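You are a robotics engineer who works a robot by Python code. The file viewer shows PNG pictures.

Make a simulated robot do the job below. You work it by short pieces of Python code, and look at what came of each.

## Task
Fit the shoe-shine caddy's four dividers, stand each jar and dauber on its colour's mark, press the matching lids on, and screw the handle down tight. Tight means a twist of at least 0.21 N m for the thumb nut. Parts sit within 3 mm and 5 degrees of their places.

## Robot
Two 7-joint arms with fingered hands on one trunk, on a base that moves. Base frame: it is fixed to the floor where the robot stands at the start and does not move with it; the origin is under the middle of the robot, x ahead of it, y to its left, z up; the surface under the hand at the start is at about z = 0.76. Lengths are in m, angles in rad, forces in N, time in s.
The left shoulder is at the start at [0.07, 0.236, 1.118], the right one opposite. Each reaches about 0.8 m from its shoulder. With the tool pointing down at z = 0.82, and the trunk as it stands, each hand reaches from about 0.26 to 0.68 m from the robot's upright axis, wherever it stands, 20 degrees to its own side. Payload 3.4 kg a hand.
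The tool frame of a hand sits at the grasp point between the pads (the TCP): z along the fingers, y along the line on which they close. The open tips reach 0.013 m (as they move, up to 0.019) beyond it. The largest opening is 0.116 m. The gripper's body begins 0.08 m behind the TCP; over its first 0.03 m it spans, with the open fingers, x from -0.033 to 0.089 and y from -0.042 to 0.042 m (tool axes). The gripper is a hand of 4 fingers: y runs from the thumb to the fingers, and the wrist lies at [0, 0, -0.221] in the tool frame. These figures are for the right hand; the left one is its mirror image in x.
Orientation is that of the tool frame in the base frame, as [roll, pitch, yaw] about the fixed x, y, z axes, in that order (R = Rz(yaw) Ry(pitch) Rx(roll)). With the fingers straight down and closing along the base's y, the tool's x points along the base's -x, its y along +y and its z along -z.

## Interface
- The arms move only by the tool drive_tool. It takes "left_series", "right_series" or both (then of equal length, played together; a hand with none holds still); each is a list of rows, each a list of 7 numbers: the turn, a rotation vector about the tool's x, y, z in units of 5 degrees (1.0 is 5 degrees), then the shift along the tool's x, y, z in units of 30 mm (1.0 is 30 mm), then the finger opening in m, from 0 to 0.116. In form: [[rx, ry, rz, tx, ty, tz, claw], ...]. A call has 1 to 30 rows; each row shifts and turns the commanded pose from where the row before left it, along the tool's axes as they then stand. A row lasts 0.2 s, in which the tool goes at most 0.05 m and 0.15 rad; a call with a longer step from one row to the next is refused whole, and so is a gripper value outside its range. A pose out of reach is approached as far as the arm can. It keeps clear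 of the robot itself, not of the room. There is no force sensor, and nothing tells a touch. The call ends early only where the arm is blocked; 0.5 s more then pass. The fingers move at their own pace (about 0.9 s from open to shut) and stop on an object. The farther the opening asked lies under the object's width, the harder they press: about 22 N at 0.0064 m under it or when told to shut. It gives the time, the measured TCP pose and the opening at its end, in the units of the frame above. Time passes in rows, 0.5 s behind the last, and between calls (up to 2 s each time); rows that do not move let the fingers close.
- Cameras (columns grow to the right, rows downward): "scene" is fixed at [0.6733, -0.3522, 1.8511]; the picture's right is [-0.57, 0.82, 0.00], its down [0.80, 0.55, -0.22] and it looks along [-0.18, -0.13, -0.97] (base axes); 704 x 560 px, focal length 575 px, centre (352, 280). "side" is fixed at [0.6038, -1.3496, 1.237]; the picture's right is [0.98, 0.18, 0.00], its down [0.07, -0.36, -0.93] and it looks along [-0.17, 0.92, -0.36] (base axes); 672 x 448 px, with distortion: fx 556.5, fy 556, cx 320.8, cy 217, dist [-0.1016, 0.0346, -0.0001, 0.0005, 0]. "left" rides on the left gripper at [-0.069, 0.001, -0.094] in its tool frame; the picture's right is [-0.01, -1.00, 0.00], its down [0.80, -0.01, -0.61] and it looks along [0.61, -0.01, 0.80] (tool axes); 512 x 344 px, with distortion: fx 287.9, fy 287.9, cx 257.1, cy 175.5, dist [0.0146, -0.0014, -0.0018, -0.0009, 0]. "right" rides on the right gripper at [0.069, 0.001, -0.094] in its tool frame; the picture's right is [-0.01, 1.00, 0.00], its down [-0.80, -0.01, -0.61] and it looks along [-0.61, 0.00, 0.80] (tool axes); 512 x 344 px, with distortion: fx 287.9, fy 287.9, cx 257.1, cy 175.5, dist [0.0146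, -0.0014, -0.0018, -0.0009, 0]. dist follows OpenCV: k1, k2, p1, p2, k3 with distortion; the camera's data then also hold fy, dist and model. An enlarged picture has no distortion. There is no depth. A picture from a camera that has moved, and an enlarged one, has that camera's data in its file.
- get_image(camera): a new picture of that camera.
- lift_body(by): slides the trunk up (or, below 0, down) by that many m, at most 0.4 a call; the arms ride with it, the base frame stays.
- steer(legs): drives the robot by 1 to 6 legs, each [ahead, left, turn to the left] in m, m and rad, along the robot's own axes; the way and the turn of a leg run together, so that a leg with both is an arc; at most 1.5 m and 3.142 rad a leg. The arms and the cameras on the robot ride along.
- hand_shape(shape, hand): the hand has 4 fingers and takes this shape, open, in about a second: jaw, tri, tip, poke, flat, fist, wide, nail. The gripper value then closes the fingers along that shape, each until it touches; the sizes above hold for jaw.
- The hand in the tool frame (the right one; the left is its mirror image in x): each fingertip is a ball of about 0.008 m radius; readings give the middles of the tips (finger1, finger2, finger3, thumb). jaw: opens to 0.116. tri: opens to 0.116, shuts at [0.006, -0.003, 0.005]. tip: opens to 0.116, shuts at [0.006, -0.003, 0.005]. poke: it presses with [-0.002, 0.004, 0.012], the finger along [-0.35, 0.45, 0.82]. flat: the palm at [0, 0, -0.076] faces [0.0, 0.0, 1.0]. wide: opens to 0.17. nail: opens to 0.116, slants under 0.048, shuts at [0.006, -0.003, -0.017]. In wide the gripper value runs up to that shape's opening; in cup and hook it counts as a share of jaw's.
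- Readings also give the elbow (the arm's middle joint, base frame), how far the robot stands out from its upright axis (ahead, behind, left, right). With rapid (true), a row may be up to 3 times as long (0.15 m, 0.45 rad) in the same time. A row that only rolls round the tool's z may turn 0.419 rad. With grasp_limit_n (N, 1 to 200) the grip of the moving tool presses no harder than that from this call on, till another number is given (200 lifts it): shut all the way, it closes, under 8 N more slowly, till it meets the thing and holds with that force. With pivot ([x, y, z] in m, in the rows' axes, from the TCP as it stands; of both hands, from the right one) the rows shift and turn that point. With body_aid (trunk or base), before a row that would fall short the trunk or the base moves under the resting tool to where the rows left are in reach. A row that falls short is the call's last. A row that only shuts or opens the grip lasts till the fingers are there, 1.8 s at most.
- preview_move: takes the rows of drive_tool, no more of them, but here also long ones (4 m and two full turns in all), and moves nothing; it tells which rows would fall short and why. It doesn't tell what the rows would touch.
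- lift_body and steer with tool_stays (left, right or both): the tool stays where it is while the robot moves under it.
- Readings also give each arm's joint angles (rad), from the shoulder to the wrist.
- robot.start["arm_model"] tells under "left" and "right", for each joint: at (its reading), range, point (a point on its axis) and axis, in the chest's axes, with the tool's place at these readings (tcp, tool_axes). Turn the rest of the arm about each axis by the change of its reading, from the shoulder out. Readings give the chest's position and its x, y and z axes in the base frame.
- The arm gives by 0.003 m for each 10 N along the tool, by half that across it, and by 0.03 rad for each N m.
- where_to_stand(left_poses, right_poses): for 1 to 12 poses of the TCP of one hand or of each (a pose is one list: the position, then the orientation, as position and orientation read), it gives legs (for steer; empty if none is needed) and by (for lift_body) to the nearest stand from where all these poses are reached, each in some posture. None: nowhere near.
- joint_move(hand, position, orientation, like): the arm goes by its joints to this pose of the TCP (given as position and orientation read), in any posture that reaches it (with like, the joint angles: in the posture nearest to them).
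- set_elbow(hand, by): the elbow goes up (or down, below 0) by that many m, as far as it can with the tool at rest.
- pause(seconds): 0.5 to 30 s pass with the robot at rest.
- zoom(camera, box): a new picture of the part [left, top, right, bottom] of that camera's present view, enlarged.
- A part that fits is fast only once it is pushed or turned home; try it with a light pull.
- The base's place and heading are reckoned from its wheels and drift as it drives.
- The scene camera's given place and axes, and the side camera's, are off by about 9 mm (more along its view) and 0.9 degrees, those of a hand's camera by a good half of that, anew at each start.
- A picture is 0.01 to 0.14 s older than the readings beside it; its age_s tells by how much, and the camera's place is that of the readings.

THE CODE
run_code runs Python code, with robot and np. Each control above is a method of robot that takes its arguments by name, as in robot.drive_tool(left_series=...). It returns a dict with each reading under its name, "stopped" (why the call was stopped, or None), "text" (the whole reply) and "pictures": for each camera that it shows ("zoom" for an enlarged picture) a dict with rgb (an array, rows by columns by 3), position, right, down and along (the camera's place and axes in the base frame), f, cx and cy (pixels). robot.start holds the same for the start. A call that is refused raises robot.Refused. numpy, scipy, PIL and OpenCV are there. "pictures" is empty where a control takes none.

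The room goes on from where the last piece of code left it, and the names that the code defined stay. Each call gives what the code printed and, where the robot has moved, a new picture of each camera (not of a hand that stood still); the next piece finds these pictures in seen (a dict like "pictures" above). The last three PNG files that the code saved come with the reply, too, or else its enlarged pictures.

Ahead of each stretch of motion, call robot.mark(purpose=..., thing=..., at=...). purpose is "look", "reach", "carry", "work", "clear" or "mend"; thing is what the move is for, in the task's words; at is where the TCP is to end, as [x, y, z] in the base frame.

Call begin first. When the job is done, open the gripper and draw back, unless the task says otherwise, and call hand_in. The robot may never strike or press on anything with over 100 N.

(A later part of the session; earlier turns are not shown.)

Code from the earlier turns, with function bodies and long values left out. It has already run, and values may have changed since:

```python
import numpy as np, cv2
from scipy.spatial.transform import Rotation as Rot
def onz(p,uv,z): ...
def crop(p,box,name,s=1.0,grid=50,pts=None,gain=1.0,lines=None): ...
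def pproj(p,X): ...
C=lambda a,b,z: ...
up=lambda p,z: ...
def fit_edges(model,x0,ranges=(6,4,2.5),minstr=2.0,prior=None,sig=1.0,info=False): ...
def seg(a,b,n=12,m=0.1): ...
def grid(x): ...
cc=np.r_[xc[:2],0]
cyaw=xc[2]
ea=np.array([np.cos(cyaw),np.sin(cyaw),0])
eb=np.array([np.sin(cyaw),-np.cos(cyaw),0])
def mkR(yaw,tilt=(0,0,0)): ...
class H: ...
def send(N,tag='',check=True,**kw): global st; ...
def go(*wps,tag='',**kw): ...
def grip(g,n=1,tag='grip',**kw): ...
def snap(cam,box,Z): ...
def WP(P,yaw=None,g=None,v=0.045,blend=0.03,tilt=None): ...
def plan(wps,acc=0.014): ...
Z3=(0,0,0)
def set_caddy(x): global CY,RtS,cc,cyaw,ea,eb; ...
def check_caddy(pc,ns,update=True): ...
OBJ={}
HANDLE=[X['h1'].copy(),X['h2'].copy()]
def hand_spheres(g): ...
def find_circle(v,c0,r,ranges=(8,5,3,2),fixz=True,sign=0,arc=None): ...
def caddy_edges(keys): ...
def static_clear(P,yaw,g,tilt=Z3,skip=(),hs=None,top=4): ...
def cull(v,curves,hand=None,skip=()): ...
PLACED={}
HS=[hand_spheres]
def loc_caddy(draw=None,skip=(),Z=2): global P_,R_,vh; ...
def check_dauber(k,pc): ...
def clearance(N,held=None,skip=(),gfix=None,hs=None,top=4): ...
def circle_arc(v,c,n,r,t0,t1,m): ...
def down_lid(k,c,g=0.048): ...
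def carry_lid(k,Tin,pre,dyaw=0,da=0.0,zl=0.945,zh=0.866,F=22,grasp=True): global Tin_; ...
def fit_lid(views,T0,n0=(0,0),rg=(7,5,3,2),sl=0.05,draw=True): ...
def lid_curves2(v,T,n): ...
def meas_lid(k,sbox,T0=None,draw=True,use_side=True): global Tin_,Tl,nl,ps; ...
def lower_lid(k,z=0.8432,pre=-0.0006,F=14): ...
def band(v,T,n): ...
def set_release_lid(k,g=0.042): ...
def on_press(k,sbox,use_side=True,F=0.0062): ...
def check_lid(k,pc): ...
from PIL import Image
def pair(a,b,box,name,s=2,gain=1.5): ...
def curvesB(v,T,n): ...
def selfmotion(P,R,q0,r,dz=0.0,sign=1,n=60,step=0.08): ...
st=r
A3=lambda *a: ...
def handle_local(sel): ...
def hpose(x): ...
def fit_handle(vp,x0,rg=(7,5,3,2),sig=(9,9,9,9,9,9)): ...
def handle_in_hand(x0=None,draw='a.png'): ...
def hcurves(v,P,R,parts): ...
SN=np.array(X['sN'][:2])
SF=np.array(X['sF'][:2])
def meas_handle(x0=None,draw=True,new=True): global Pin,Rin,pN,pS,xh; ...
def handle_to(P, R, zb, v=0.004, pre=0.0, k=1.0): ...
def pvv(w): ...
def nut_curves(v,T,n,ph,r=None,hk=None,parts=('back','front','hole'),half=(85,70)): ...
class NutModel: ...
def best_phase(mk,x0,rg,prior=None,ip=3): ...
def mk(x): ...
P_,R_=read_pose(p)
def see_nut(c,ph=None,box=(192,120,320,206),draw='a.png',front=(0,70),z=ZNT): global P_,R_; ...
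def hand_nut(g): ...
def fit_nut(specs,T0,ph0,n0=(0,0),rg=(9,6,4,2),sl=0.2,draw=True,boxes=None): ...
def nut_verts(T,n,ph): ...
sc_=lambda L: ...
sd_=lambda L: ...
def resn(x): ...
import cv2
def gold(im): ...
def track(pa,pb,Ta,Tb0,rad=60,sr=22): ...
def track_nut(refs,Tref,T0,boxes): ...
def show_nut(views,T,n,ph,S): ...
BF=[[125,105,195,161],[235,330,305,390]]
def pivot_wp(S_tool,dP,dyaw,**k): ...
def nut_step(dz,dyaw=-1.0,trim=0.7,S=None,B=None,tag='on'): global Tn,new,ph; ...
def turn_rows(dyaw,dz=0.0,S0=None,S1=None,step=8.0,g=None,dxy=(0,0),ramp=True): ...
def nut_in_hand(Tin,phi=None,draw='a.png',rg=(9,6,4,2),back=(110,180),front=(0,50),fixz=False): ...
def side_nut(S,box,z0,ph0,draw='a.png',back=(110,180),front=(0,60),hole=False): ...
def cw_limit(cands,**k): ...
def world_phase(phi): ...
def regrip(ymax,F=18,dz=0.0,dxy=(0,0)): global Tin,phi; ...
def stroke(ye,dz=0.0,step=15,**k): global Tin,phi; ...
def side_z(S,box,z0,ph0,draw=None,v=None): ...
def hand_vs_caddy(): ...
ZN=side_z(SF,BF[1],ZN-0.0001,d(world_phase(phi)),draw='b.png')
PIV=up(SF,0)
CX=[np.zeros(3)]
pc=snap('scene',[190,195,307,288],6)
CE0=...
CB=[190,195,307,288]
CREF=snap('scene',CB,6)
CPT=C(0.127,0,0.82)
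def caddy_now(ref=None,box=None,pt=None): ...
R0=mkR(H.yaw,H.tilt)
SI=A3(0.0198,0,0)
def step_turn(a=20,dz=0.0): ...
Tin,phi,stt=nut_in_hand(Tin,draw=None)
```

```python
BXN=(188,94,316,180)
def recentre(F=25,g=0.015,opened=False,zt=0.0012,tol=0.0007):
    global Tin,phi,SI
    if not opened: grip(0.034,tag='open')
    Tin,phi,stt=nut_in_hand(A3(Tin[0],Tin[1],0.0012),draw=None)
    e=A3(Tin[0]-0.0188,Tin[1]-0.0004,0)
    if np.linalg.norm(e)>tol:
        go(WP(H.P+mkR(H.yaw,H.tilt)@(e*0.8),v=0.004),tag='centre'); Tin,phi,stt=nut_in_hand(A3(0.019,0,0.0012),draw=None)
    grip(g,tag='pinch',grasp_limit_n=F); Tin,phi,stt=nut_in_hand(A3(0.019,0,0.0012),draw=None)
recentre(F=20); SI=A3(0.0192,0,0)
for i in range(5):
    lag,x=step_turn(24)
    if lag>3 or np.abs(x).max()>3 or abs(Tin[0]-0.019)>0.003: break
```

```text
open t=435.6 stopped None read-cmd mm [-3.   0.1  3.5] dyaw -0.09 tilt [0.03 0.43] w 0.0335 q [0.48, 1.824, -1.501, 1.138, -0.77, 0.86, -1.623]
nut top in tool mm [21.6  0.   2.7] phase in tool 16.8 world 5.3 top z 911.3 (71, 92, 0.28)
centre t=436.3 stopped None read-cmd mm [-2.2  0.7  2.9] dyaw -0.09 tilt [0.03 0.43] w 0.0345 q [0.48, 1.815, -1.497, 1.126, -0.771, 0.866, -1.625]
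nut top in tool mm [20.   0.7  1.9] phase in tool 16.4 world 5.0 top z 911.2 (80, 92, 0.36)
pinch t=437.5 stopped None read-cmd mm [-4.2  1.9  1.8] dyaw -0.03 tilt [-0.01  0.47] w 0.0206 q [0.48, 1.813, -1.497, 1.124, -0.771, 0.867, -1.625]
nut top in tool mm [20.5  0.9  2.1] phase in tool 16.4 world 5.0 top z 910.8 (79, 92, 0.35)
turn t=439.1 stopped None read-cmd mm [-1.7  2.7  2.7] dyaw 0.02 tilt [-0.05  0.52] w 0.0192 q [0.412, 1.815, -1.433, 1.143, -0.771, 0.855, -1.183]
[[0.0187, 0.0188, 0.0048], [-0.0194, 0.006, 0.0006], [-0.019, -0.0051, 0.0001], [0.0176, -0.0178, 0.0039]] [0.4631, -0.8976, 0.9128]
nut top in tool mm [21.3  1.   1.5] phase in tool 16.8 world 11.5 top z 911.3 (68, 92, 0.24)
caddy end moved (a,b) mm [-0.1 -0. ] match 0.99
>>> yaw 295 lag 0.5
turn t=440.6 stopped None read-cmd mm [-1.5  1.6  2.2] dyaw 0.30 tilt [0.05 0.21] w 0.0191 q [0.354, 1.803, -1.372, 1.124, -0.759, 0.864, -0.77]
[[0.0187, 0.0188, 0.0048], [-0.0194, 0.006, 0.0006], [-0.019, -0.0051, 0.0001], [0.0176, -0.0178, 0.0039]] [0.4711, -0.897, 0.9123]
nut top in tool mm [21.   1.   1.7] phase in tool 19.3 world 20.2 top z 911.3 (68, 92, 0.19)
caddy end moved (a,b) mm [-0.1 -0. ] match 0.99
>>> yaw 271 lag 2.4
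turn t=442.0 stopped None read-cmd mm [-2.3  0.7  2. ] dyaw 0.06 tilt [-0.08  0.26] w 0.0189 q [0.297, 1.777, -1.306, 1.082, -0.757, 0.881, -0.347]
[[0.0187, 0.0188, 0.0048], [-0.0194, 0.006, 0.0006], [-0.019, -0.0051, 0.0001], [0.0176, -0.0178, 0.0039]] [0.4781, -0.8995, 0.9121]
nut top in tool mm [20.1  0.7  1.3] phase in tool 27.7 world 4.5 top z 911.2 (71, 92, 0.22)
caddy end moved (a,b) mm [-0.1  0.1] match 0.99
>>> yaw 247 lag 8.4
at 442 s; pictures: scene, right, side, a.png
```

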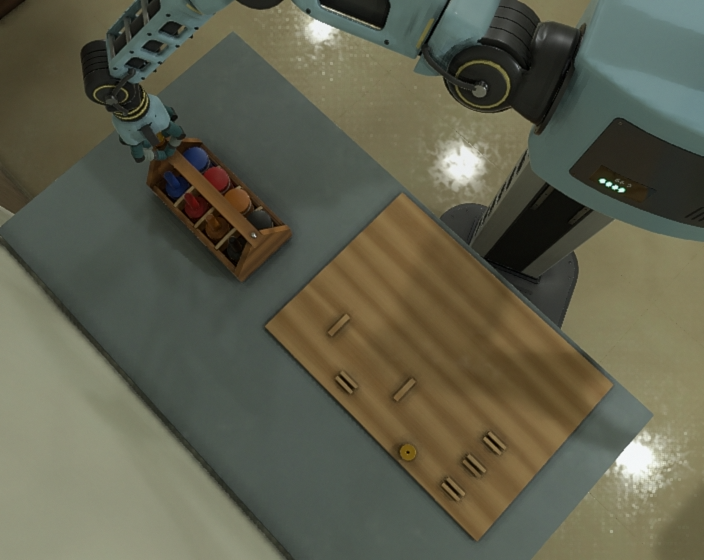

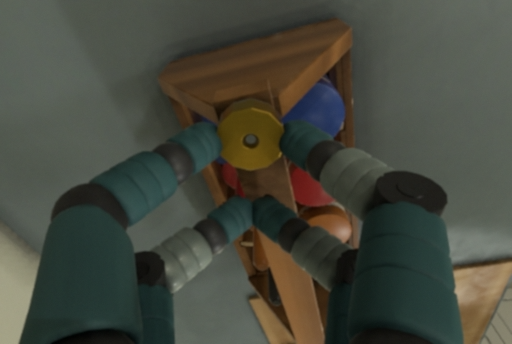

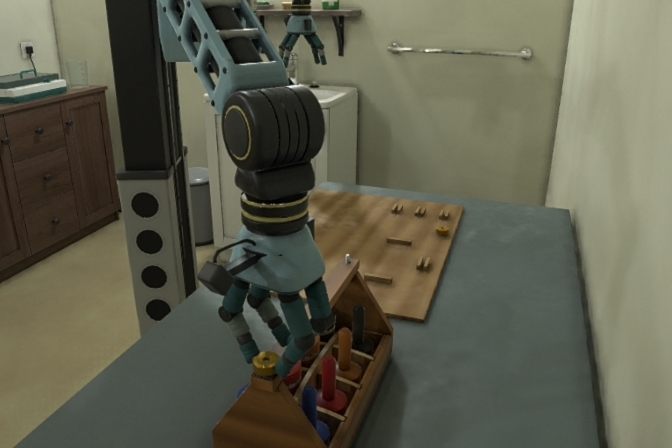

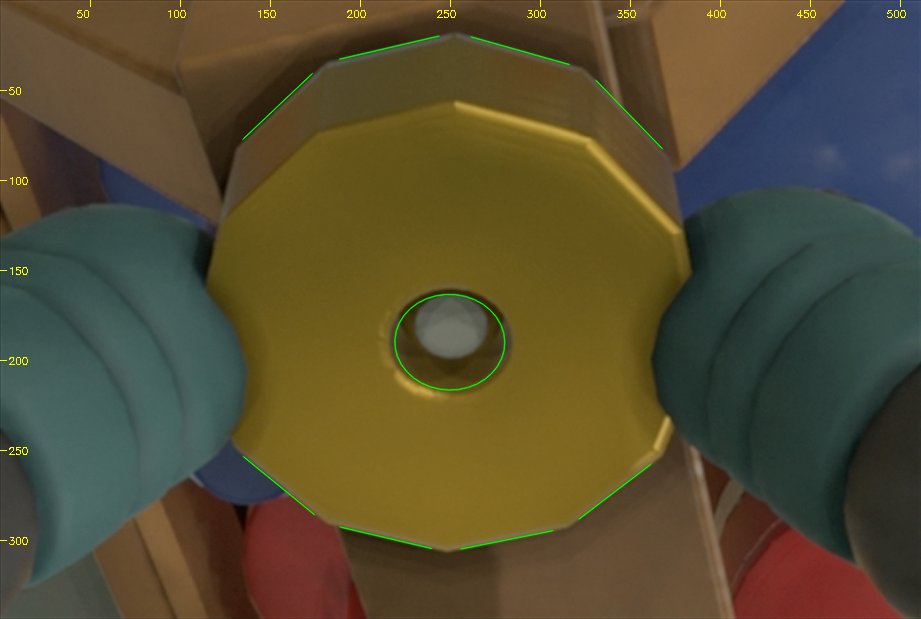

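```python
def step_turn(a=20,dz=0.0,step=7,**k):
    p0=np.degrees(phi)%30; stroke(H.yaw-a,step=step,dz=dz,**k); lag=(np.degrees(phi)-p0+3)%30-3; x=caddy_now(*CARG); w=hand_vs_caddy()
    print('>>> yaw %.0f nut turned %.1f  hand off (tool x,y,z mm, yaw)'%(H.yaw,a-lag),np.round(w,2)); return a-lag,x
CARG=()
for i in range(4):
    t_,x=step_turn(22,grasp_limit_n=200,dz=-0.0002)
    if t_<2 or np.abs(x).max()>3 or abs(Tin[0]-0.019)>0.0035: break
```

```text
turn t=443.4 stopped None read-cmd mm [-1.3  0.6  1.2] dyaw 0.46 tilt [-0.06  0.27] w 0.0185 q [0.253, 1.751, -1.246, 1.031, -0.763, 0.908, 0.023]
[[0.0187, 0.0188, 0.0048], [-0.0187, 0.0054, 0.0009], [-0.0181, -0.0058, 0.0006], [0.0176, -0.0178, 0.0039]] [0.4852, -0.9037, 0.9111]
nut top in tool mm [20.5  0.5  1.3] phase in tool 6.1 world 21.2 top z 911.2 (69, 92, 0.24)
caddy end moved (a,b) mm [-0.1  0.1] match 0.99
locate (104, 109, 0.47) vs read mm [ 0.3 -0.3  0.8] | true-cmd mm [-1.1 -0.5  3.3] dyaw 0.43 tilt [-0.05  0.27]
>>> yaw 225 nut turned 13.6  hand off (tool x,y,z mm, yaw) [ 1.12  0.45 -3.32  0.43]
turn t=445.0 stopped None read-cmd mm [-1.1  0.9  2.7] dyaw 0.58 tilt [0.13 0.37] w 0.0188 q [0.215, 1.723, -1.196, 0.974, -0.763, 0.937, 0.389]
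[[0.0187, 0.0183, 0.0035], [-0.0184, 0.0058, 0.0003], [-0.0188, -0.0048, -0.0002], [0.0165, -0.0181, 0.0038]] [0.4894, -0.9095, 0.9124]
nut top in tool mm [20.5 -0.1  1.7] phase in tool 16.3 world 9.5 top z 911.1 (69, 92, 0.38)
caddy end moved (a,b) mm [-0.1  0.1] match 0.99
locate (250, 286, 0.46) vs read mm [ 0.6  1.8 -2.4] | true-cmd mm [-1.   2.1  0.6] dyaw 0.56 tilt [0.09 0.3 ]
>>> yaw 203 nut turned 11.8  hand off (tool x,y,z mm, yaw) [ 0.11  2.31 -0.57  0.56]
turn t=446.6 stopped None read-cmd mm [0.6 1.2 3.9] dyaw 0.00 tilt [0.03 0.11] w 0.0178 q [0.185, 1.693, -1.154, 0.908, -0.757, 0.963, 0.754]
[[0.0197, 0.0171, 0.0035], [-0.0184, 0.0058, 0.0003], [-0.0188, -0.0048, 0.0021], [0.0184, -0.0173, 0.0048]] [0.4926, -0.9164, 0.9134]
nut top in tool mm [24.6 -0.3  2.6] phase in tool 0.5 world 1.1 top z 910.9 (47, 92, 0.25)
caddy end moved (a,b) mm [-0.8  0.2] match 0.94
locate (138, 170, 0.65) vs read mm [ 1.2  0.5 -2.5] | true-cmd mm [1.7 1.1 1.5] dyaw -0.01 tilt [-0.05  0.06]
>>> yaw 181 nut turned 7.8  hand off (tool x,y,z mm, yaw) [-1.69  1.09 -1.49 -0.01]
at 447 s; pictures: scene, right, side, a.png
```

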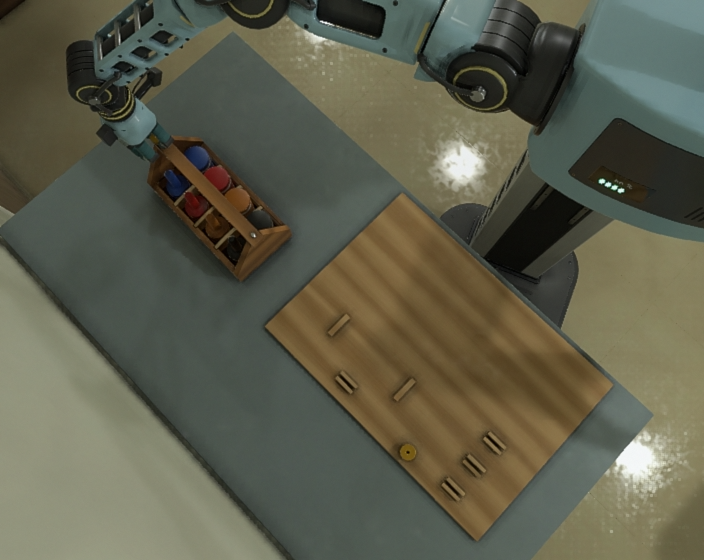

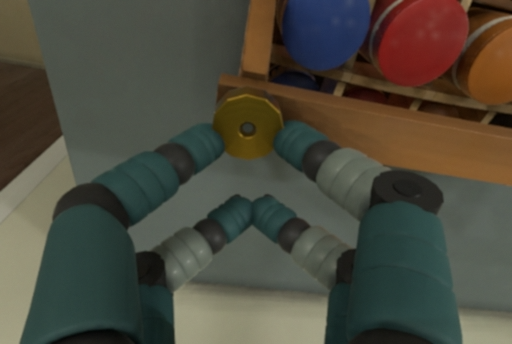

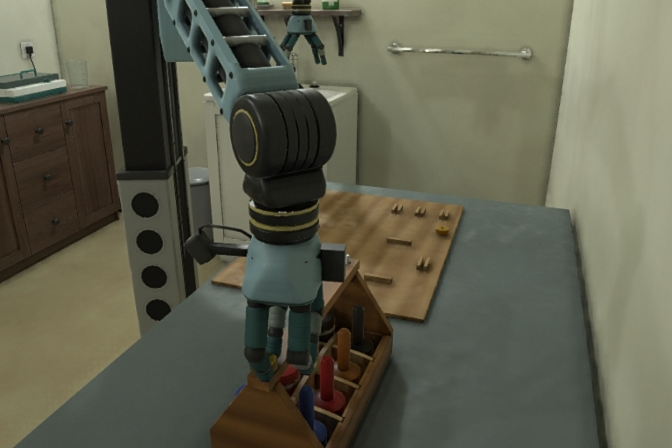

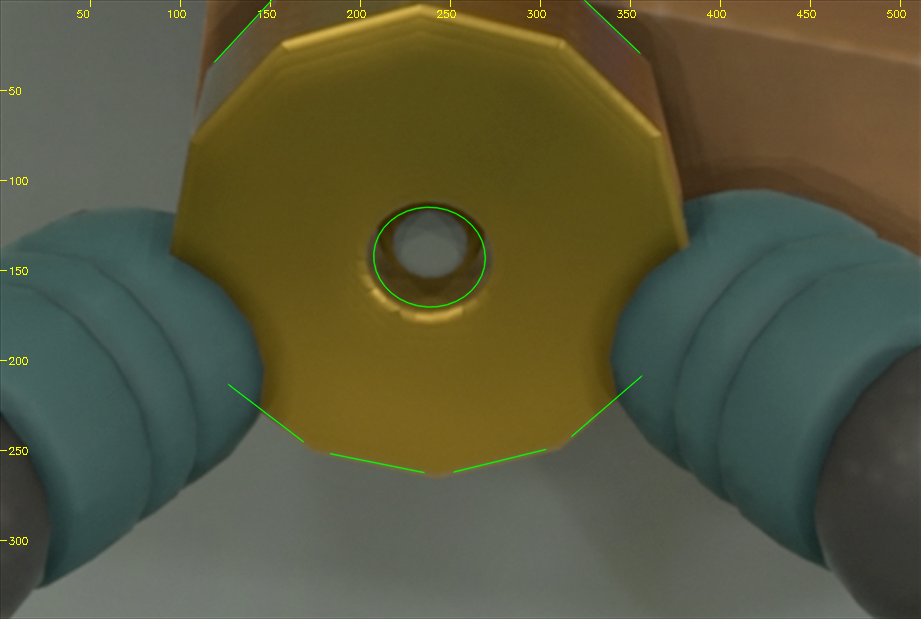

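```python
grip(0.036,tag='open'); HS[0]=hand_spheres
BXN=(188,88,316,174); Tin,phi,stt=nut_in_hand(A3(0.023,0,0.002),draw=None)
dT=A3(Tin[0],Tin[1],Tin[2]+0.0010); R0=mkR(H.yaw,H.tilt); Pn=H.P+R0@dT
OBJ['nF']=up(np.array(st['right_position'])+R0@Tin,0.8977)
N=plan([WP(up(Pn,H.P[2]-0.001)-R0@A3(0.008,0,0),v=0.008,blend=0.002),WP(Pn,186,v=0.006)]); clearance(N); send(N,'centre')
BXN=(188,128,316,214); Tin,phi,stt=nut_in_hand(A3(0.0,0,-0.001),front=(0,70)); print(st['right_position'])
pS=snap('side',BF[1],6); crop(pS,[20,20,400,360],'b.png',s=2.2,gain=1.3)
```

```text
open t=447.7 stopped None read-cmd mm [-1.1  1.3  2.7] dyaw 0.00 tilt [0.03 0.23] w 0.0365 q [0.183, 1.695, -1.155, 0.911, -0.757, 0.963, 0.754]
nut top in tool mm [22.5 -0.5  2.7] phase in tool 0.2 world 0.8 top z 910.7 (70, 92, 0.31)
clearance mm: hand-handle -5.3 (z 0.906), hand-nF 3.1 (z 0.909), hand-gable 14.4 (z 0.907), hand-stud 14.7 (z 0.909)
centre t=449.6 stopped None read-cmd mm [2.6 1.1 4.3] dyaw -0.18 tilt [-0.14 -0.07] w 0.0365 q [0.182, 1.749, -1.262, 0.983, -0.637, 0.892, 0.604]
nut top in tool mm [ 7.9 -0.1  0.6] phase in tool 24.5 world 0.3 top z 910.3 (84, 106, 0.22)
[0.4721, -0.9173, 0.9101]
at 450 s; pictures: scene, right, side, a.png, b.png
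```

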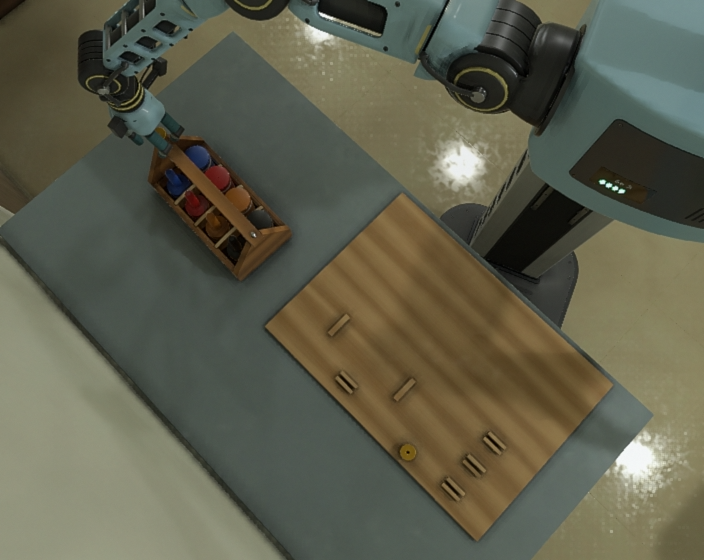

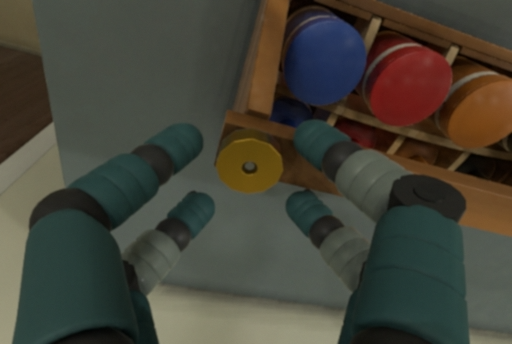

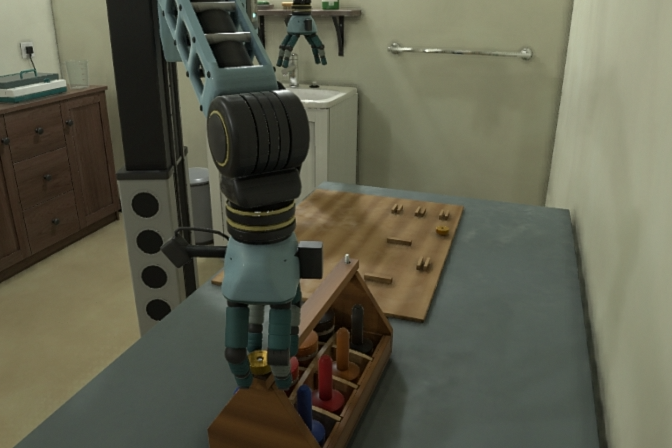

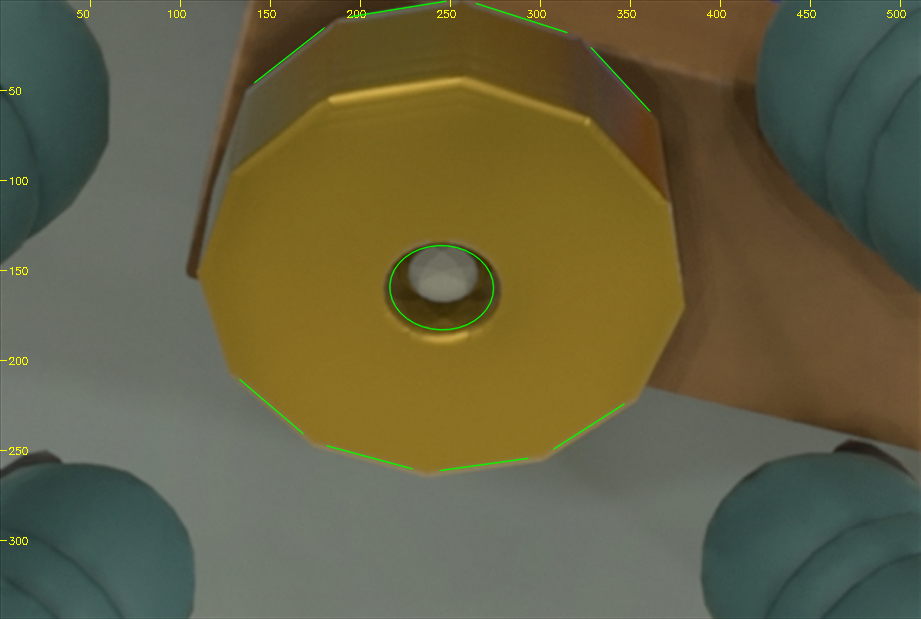

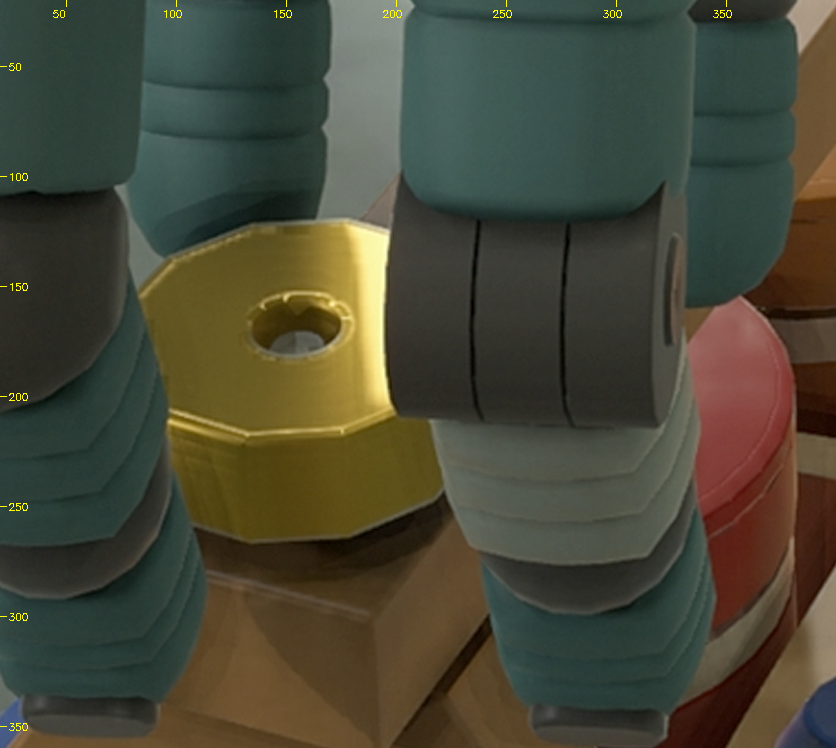

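```python
CAD1=np.r_[cc[:2],cyaw]; SN1,SF1=SN.copy(),SF.copy(); OBJ1={k:v.copy() for k,v in OBJ.items()}; PL1={k:[q.copy() for q in L] for k,L in PLACED.items()}; HA1=[h.copy() for h in HANDLE]
def move_caddy(sn,sf):
    """carry everything in the caddy along with its two studs"""
    global SN,SF
    a=np.arctan2(*(sn-sf)[::-1])-np.arctan2(*(SN1-SF1)[::-1]); Rr=Rot.from_euler('z',a).as_matrix(); m0=up((SN1+SF1)/2,0); m1=up((sn+sf)/2,0); T=lambda Q:(np.array(Q)-m0)@Rr.T+m1
    set_caddy(np.r_[T(up(CAD1[:2],0))[:2],CAD1[2]+a]); SN,SF=T(up(SN1,0))[:2],T(up(SF1,0))[:2]
    for k,v in OBJ1.items():
        if k[0] in 'Jd': OBJ[k]=T(v)
    for k,L in PL1.items(): PLACED[k]=[T(q) for q in L]
    for i in range(2): HANDLE[i]=T(HA1[i])
    OBJ['nF']=up(SF,0.8977)
    print('caddy turned %.2f deg, near stud moved'%np.degrees(a),np.round((SN-SN1)*1000,1),'far',np.round((SF-SF1)*1000,1))
pN=snap('scene',[220,205,290,261],6); tN,stt=find_circle(pN,up(SN,0.9085),0.002,ranges=(10,5,3,2)); print(np.round((tN[:2]-SN)*1000,1),stt)
# far stud: the nut's hole in the side picture, at its known height
hF,stt=find_circle(pS,up(SF+[-0.007,0.001],0.9103),0.0032,ranges=(10,5,3,2)); print(np.round((hF[:2]-SF)*1000,1),stt,'by hand camera',np.round(((np.array(st['right_position'])+mkR(H.yaw,H.tilt)@Tin)[:2]-SF)*1000,1))
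caddy_now(); move_caddy(tN[:2],hF[:2]); loc_caddy(draw='a.png'); print((P_+R_@Tin)[:2]-SF)
for yw in (186,180,175,170,165,160,155,150):
    print(yw,[static_clear(up(SF,z),yw,g,skip=('nF',),top=1) for z,g in ((0.9095,0.030),(0.9095,0.0),(0.9085,0.0))])
```

```text
[1.1 2.1] (55, 80, 0.76)
[-7.5  0.2] (72, 80, 0.41) by hand camera [-6.7 -1.2]
caddy end moved (a,b) mm [-1.2 -0.3] match 0.82
caddy turned -1.80 deg, near stud moved [0.7 0.4] far [-7.1  1.9]
locate (205, 232, 0.52) vs read mm [ 0.2  4.2 -1.3] | true-cmd mm [2.6 4.6 3.7] dyaw -0.25 tilt [-0.14 -0.18]
[0.0004 0.0004]
186 ['handle -1.6', 'handle -1.0', 'handle -1.9']
180 ['handle -1.1', 'handle -0.4', 'handle -1.2']
175 ['handle -0.0', 'handle 0.2', 'handle -0.6']
170 ['handle 1.4', 'handle 0.7', 'handle 0.0']
165 ['handle 0.1', 'handle 0.6', 'handle -0.1']
160 ['handle -1.0', 'handle 0.0', 'handle -0.7']
155 ['handle -1.6', 'handle -0.5', 'handle -1.3']
150 ['handle -1.6', 'handle -1.0', 'handle -1.9']
at 450 s; pictures: a.png
```

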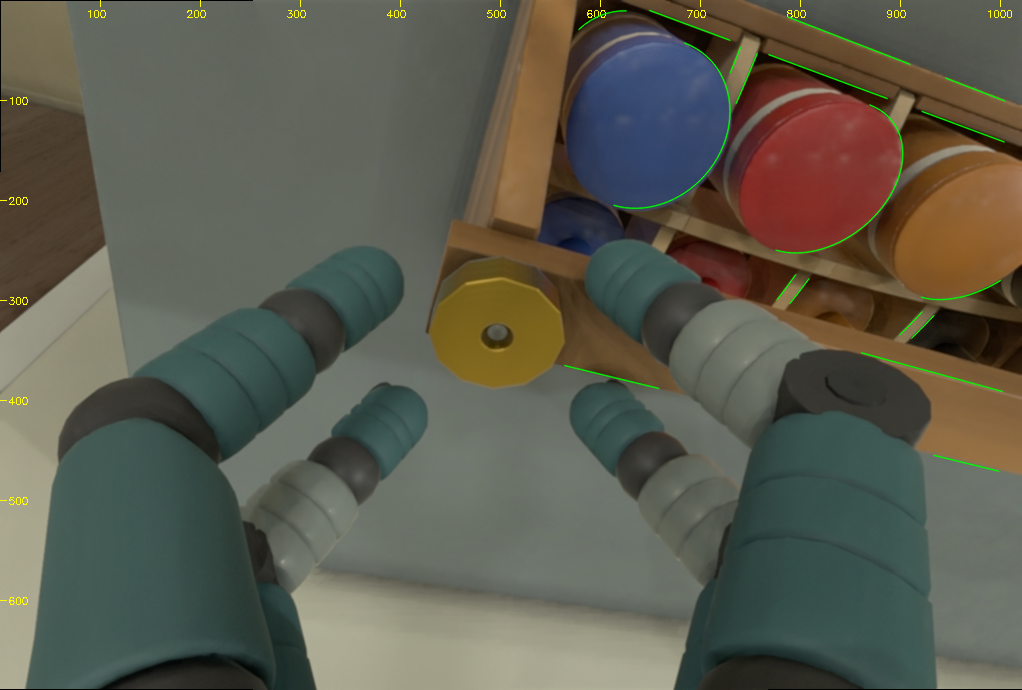

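```python
import inspect
p=robot.get_image(camera='right')['pictures']['right']; Image.fromarray(p['rgb']).resize((1024,688),Image.BICUBIC).save('a.png')
v=snap('side',[200,200,400,400],4); Image.fromarray(v['rgb']).save('b.png')
v=snap('scene',[90,70,330,300],3); Image.fromarray(v['rgb']).save('c.png')
print(HANDLE)
```

```text
[array([ 0.4632, -0.9147,  0.8979]), array([ 0.5159, -0.6663,  0.8984])]
at 450 s; pictures: a.png, b.png, c.png
```

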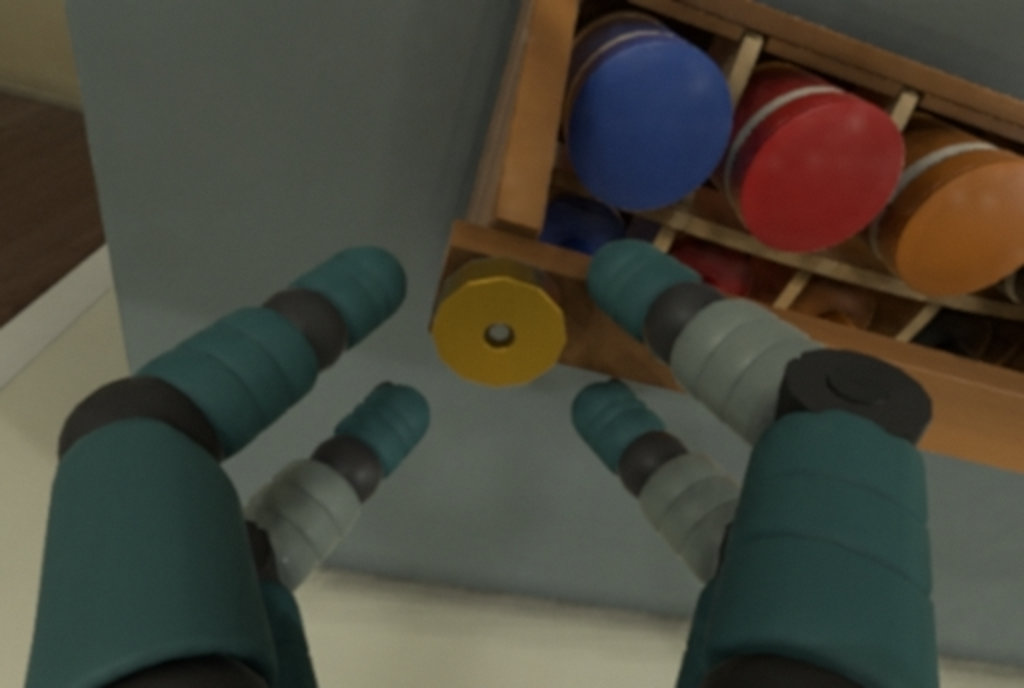

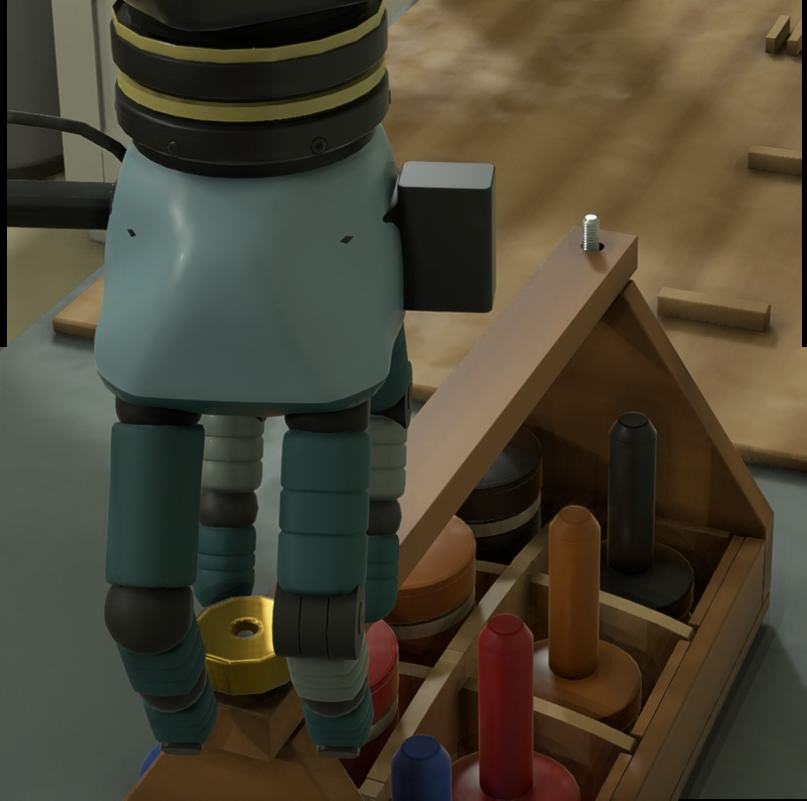

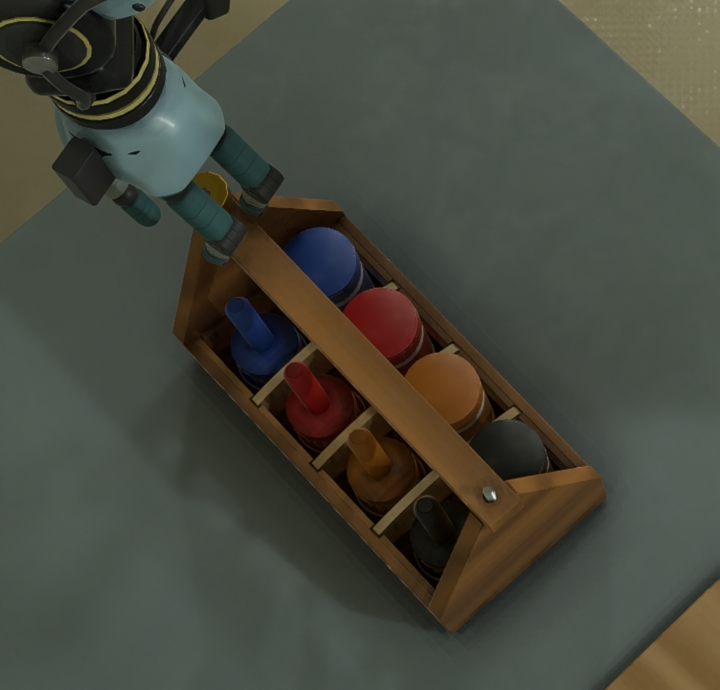

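```python
robot.mark(purpose='mend',thing='far thumb nut',at=[float(H.P[0]),float(H.P[1]),0.9112])
go(WP(A3(H.P[0],H.P[1],0.9112),v=0.004),tag='rise')
print(st['right_position'],st['right_fingertips'])
Tin,phi,stt=nut_in_hand(A3(0.008,0,0.003),draw='a.png')
x=caddy_now(*CARG); print(np.round(hand_vs_caddy(),2))
```

```text
rise t=450.6 stopped None read-cmd mm [-1.9  1.   3.9] dyaw 0.05 tilt [-0.29  0.2 ] w 0.0372 q [0.18, 1.765, -1.265, 1.0, -0.639, 0.892, 0.606]
[0.4676, -0.9174, 0.9151] [[0.019, 0.0256, 0.005], [-0.019, 0.0282, 0.0054], [-0.0189, -0.0251, 0.0042], [0.0184, -0.0271, 0.0038]]
nut top in tool mm [2.6 0.2 4.5] phase in tool 23.9 world 30.0 top z 910.7 (79, 92, 0.2)
caddy end moved (a,b) mm [-1.1  0.2] match 0.82
locate (218, 248, 0.52) vs read mm [-0.7  2.9 -1.5] | true-cmd mm [-2.4  3.6  2.4] dyaw 0.02 tilt [-0.26  0.14]
[ 2.04  3.83 -2.46  0.02]
at 451 s; pictures: scene, right, side, a.png
```

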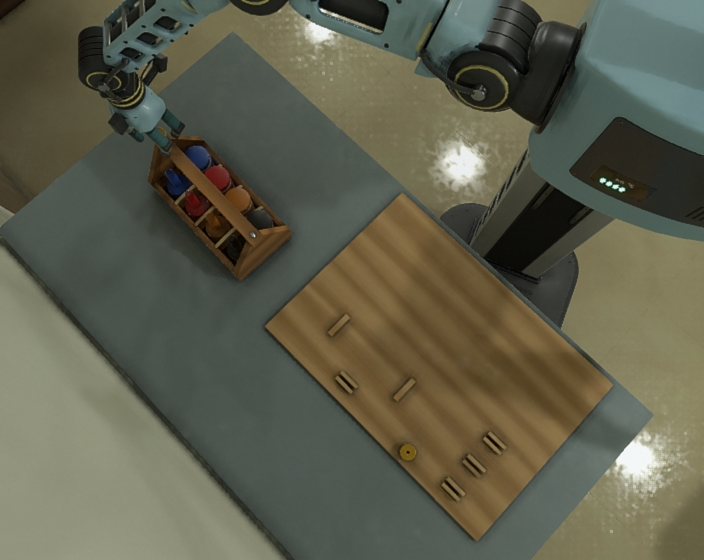

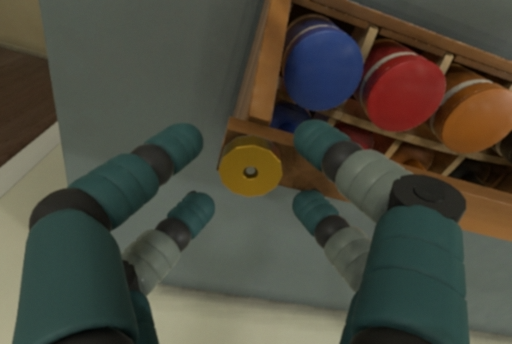

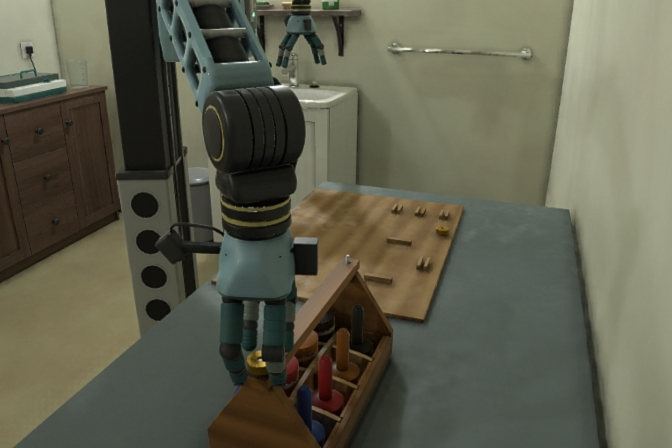

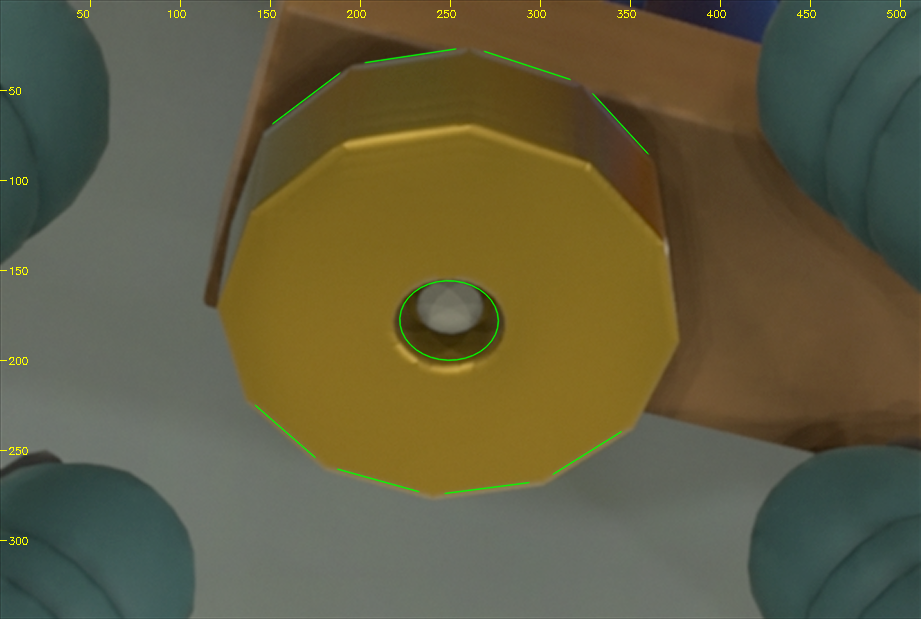

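```python
robot.mark(purpose='reach',thing='far thumb nut',at=[0.465,-0.9176,0.9125])
Pn=H.P+mkR(H.yaw,H.tilt)@A3(Tin[0],Tin[1]-0.0002,0); Pn[2]=0.9088
off=np.array(st['right_position'])-H.P
print(static_clear(Pn+off,195,0.022,skip=('nF',)), static_clear(Pn+off,165,0.006,skip=('nF',)))
go(WP(Pn,yaw=195,g=0.022,v=0.006),tag='centre')
print(st['right_position'],st['right_fingertips'])
Tin,phi,stt=nut_in_hand(A3(0.0,0,0.002),draw='a.png')
```

```text
handle 1.6, stud 13.9, gable 14.9, dB 45.4 handle 2.4, stud 8.7, gable 15.0, dB 47.8
centre t=453.0 stopped None read-cmd mm [-0.5 -0.3  3.2] dyaw -0.13 tilt [-0.11  0.33] w 0.0215 q [0.195, 1.754, -1.281, 0.986, -0.637, 0.897, 0.44]
[0.4664, -0.9189, 0.912] [[0.019, 0.0176, 0.0048], [-0.0195, 0.018, 0.0055], [-0.0191, -0.0183, 0.0042], [0.0187, -0.0196, 0.0051]]
nut top in tool mm [0.9 0.9 1.9] phase in tool 15.0 world 29.9 top z 910.5 (77, 92, 0.21)
at 453 s; pictures: scene, right, side, a.png
```

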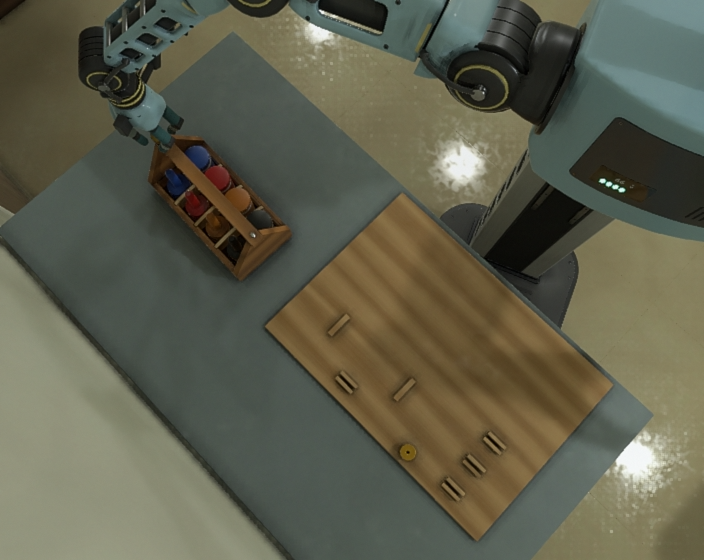

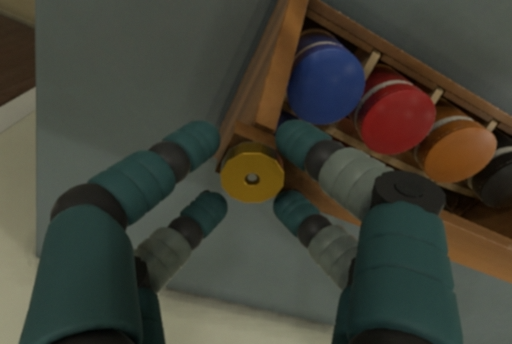

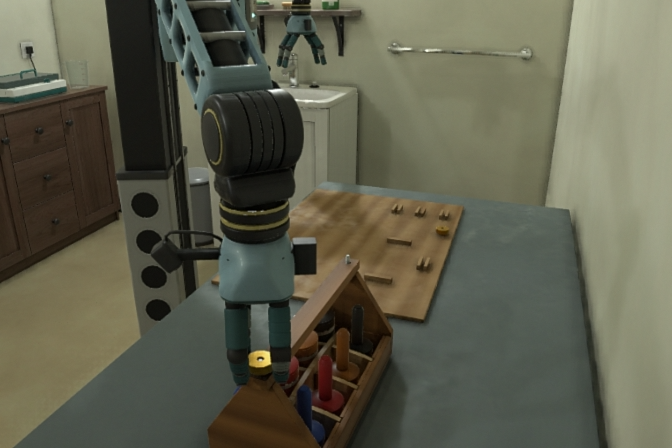

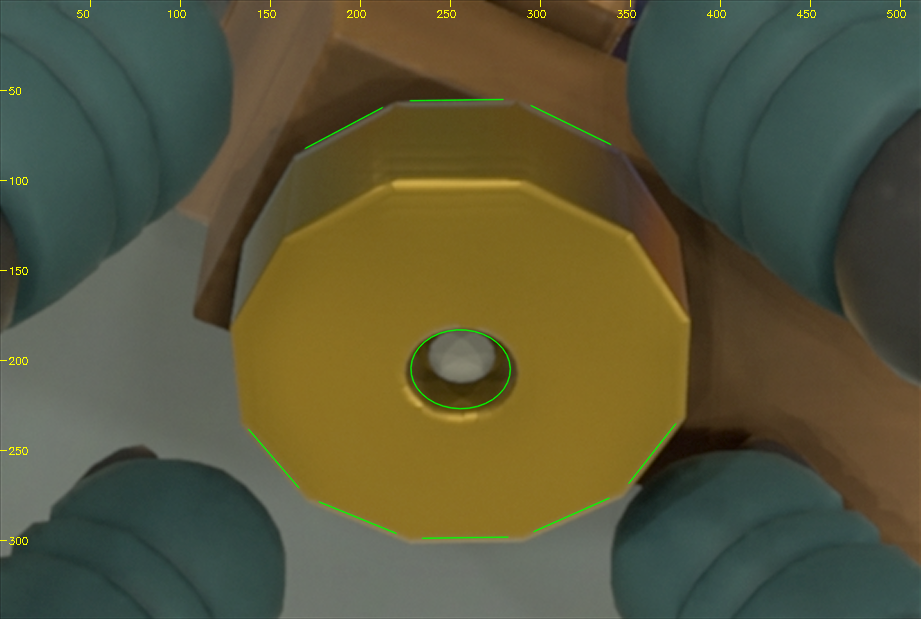

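```python
robot.mark(purpose='work',thing='far thumb nut',at=[0.465,-0.9176,0.9122])
Pn=H.P+mkR(H.yaw,H.tilt)@A3(0.0007,0.0008,-0.0003)
N=np.array([np.r_[Pn,H.yaw,H.tilt,0.014],np.r_[Pn,H.yaw,H.tilt,0.0]])
send(N,'close',grasp_limit_n=20); HS[0]=hand_spheres
print(st['right_position'],st['right_fingertips'],st['right_orientation'])
Tin,phi,stt=nut_in_hand(A3(0.0,0,0.002),draw='a.png')
x=caddy_now(*CARG); print(np.round(hand_vs_caddy(),2))
```

```text
close t=454.2 stopped None read-cmd mm [0.6 0.  4.4] dyaw -0.24 tilt [-0.18  0.31] w 0.0047 q [0.194, 1.765, -1.288, 1.0, -0.63, 0.89, 0.442]
[0.4666, -0.918, 0.9135] [[0.0194, 0.0109, 0.0039], [-0.0191, 0.0064, 0.0033], [-0.0185, -0.0122, 0.0039], [0.0191, -0.0081, 0.0037]] [-3.14, -0.006, -2.884]
nut top in tool mm [ 0.6 -0.3  2.1] phase in tool 15.3 world 0.1 top z 912.0 (64, 92, 0.59)
caddy end moved (a,b) mm [-1.1  0.2] match 0.82
locate (276, 303, 0.65) vs read mm [-0.9  3.3 -2. ] | true-cmd mm [-1.5  3.8  3. ] dyaw -0.17 tilt [-0.18  0.26]
[ 0.48  4.03 -3.02 -0.17]
at 454 s; pictures: scene, right, side, a.png
```

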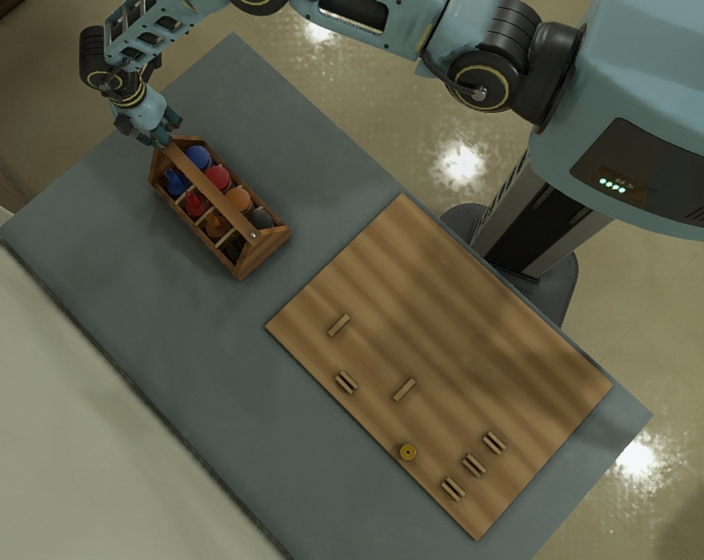

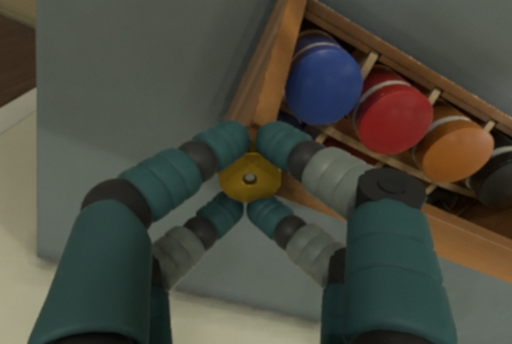

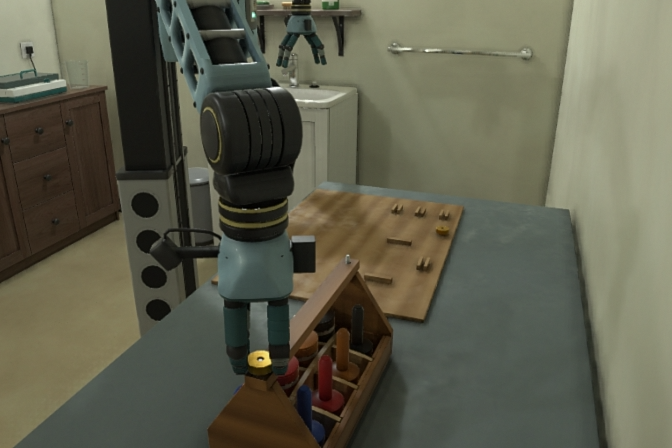

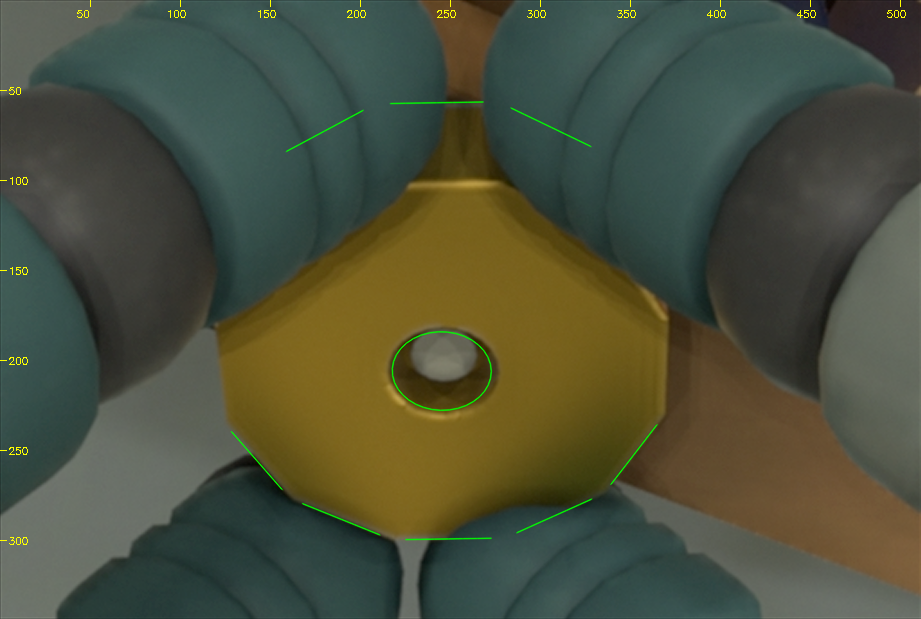

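```python
def twist(a,step=4,S=None,**k):
    global Tin,phi
    p0=np.degrees(phi)%30; y0=H.yaw
    send(turn_rows(-a,S0=Z3*1.0 if S is None else S,step=step),'twist',**k); print(st['right_position'],st['right_fingertips'])
    Tin,phi,stt=nut_in_hand(A3(0.0,0,Tin[2]),draw='a.png',back=(140,180),front=(0,20),fixz=True)
    lag=(np.degrees(phi)-p0+3)%30-3; x=caddy_now(*CARG); w=hand_vs_caddy()
    print('>>> yaw %.0f nut turned %.1f  hand off'%(H.yaw,a-lag),np.round(w,2))
twist(12)
```

```text
Traceback (most recent call last):
  File "code184", line 8, in <module>
    twist(12)
    ~~~~~^^^^
  File "code184", line 4, in twist
    send(turn_rows(-a,S0=Z3*1.0 if S is None else S,step=step),'twist',**k); print(st['right_position'],st['right_fingertips'])
                         ~~^~~~
TypeError: can't multiply sequence by non-int of type 'float'
at 454 s; pictures: none, as the robot has not moved
```

```python
def twist(a,step=4,S=None,**k):
    global Tin,phi
    p0=np.degrees(phi)%30; y0=H.yaw
    send(turn_rows(-a,S0=np.zeros(3) if S is None else S,step=step),'twist',**k); print(st['right_position'],st['right_fingertips'])
    Tin,phi,stt=nut_in_hand(A3(0.0,0,Tin[2]),draw='a.png',back=(140,180),front=(0,20),fixz=True)
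    lag=(np.degrees(phi)-p0+3)%30-3; x=caddy_now(*CARG); w=hand_vs_caddy()
    print('>>> yaw %.0f nut turned %.1f  hand off'%(H.yaw,a-lag),np.round(w,2))
twist(12)
```

```text
twist t=455.6 stopped None read-cmd mm [-2.1 -0.2  2.6] dyaw 0.24 tilt [-0.1   0.22] w 0.0001 q [0.166, 1.766, -1.274, 1.004, -0.616, 0.881, 0.639]
[0.4639, -0.9182, 0.9117] [[0.0185, 0.0043, 0.0017], [-0.019, 0.0023, 0.0036], [-0.0189, -0.0037, 0.0021], [0.019, -0.0018, 0.0031]]
nut top in tool mm [-0.7 -0.8  2.1] phase in tool 15.9 world 19.2 top z 909.5 (36, 64, 0.42)
caddy end moved (a,b) mm [-1.7  0.8] match 0.75
locate (244, 277, 0.62) vs read mm [ 0.1  4.  -1.3] | true-cmd mm [-2.1  3.6  1.3] dyaw 0.30 tilt [-0.2   0.23]
>>> yaw 183 nut turned 11.4  hand off [ 1.89  3.66 -1.28  0.3 ]
at 456 s; pictures: scene, right, side, a.png
```

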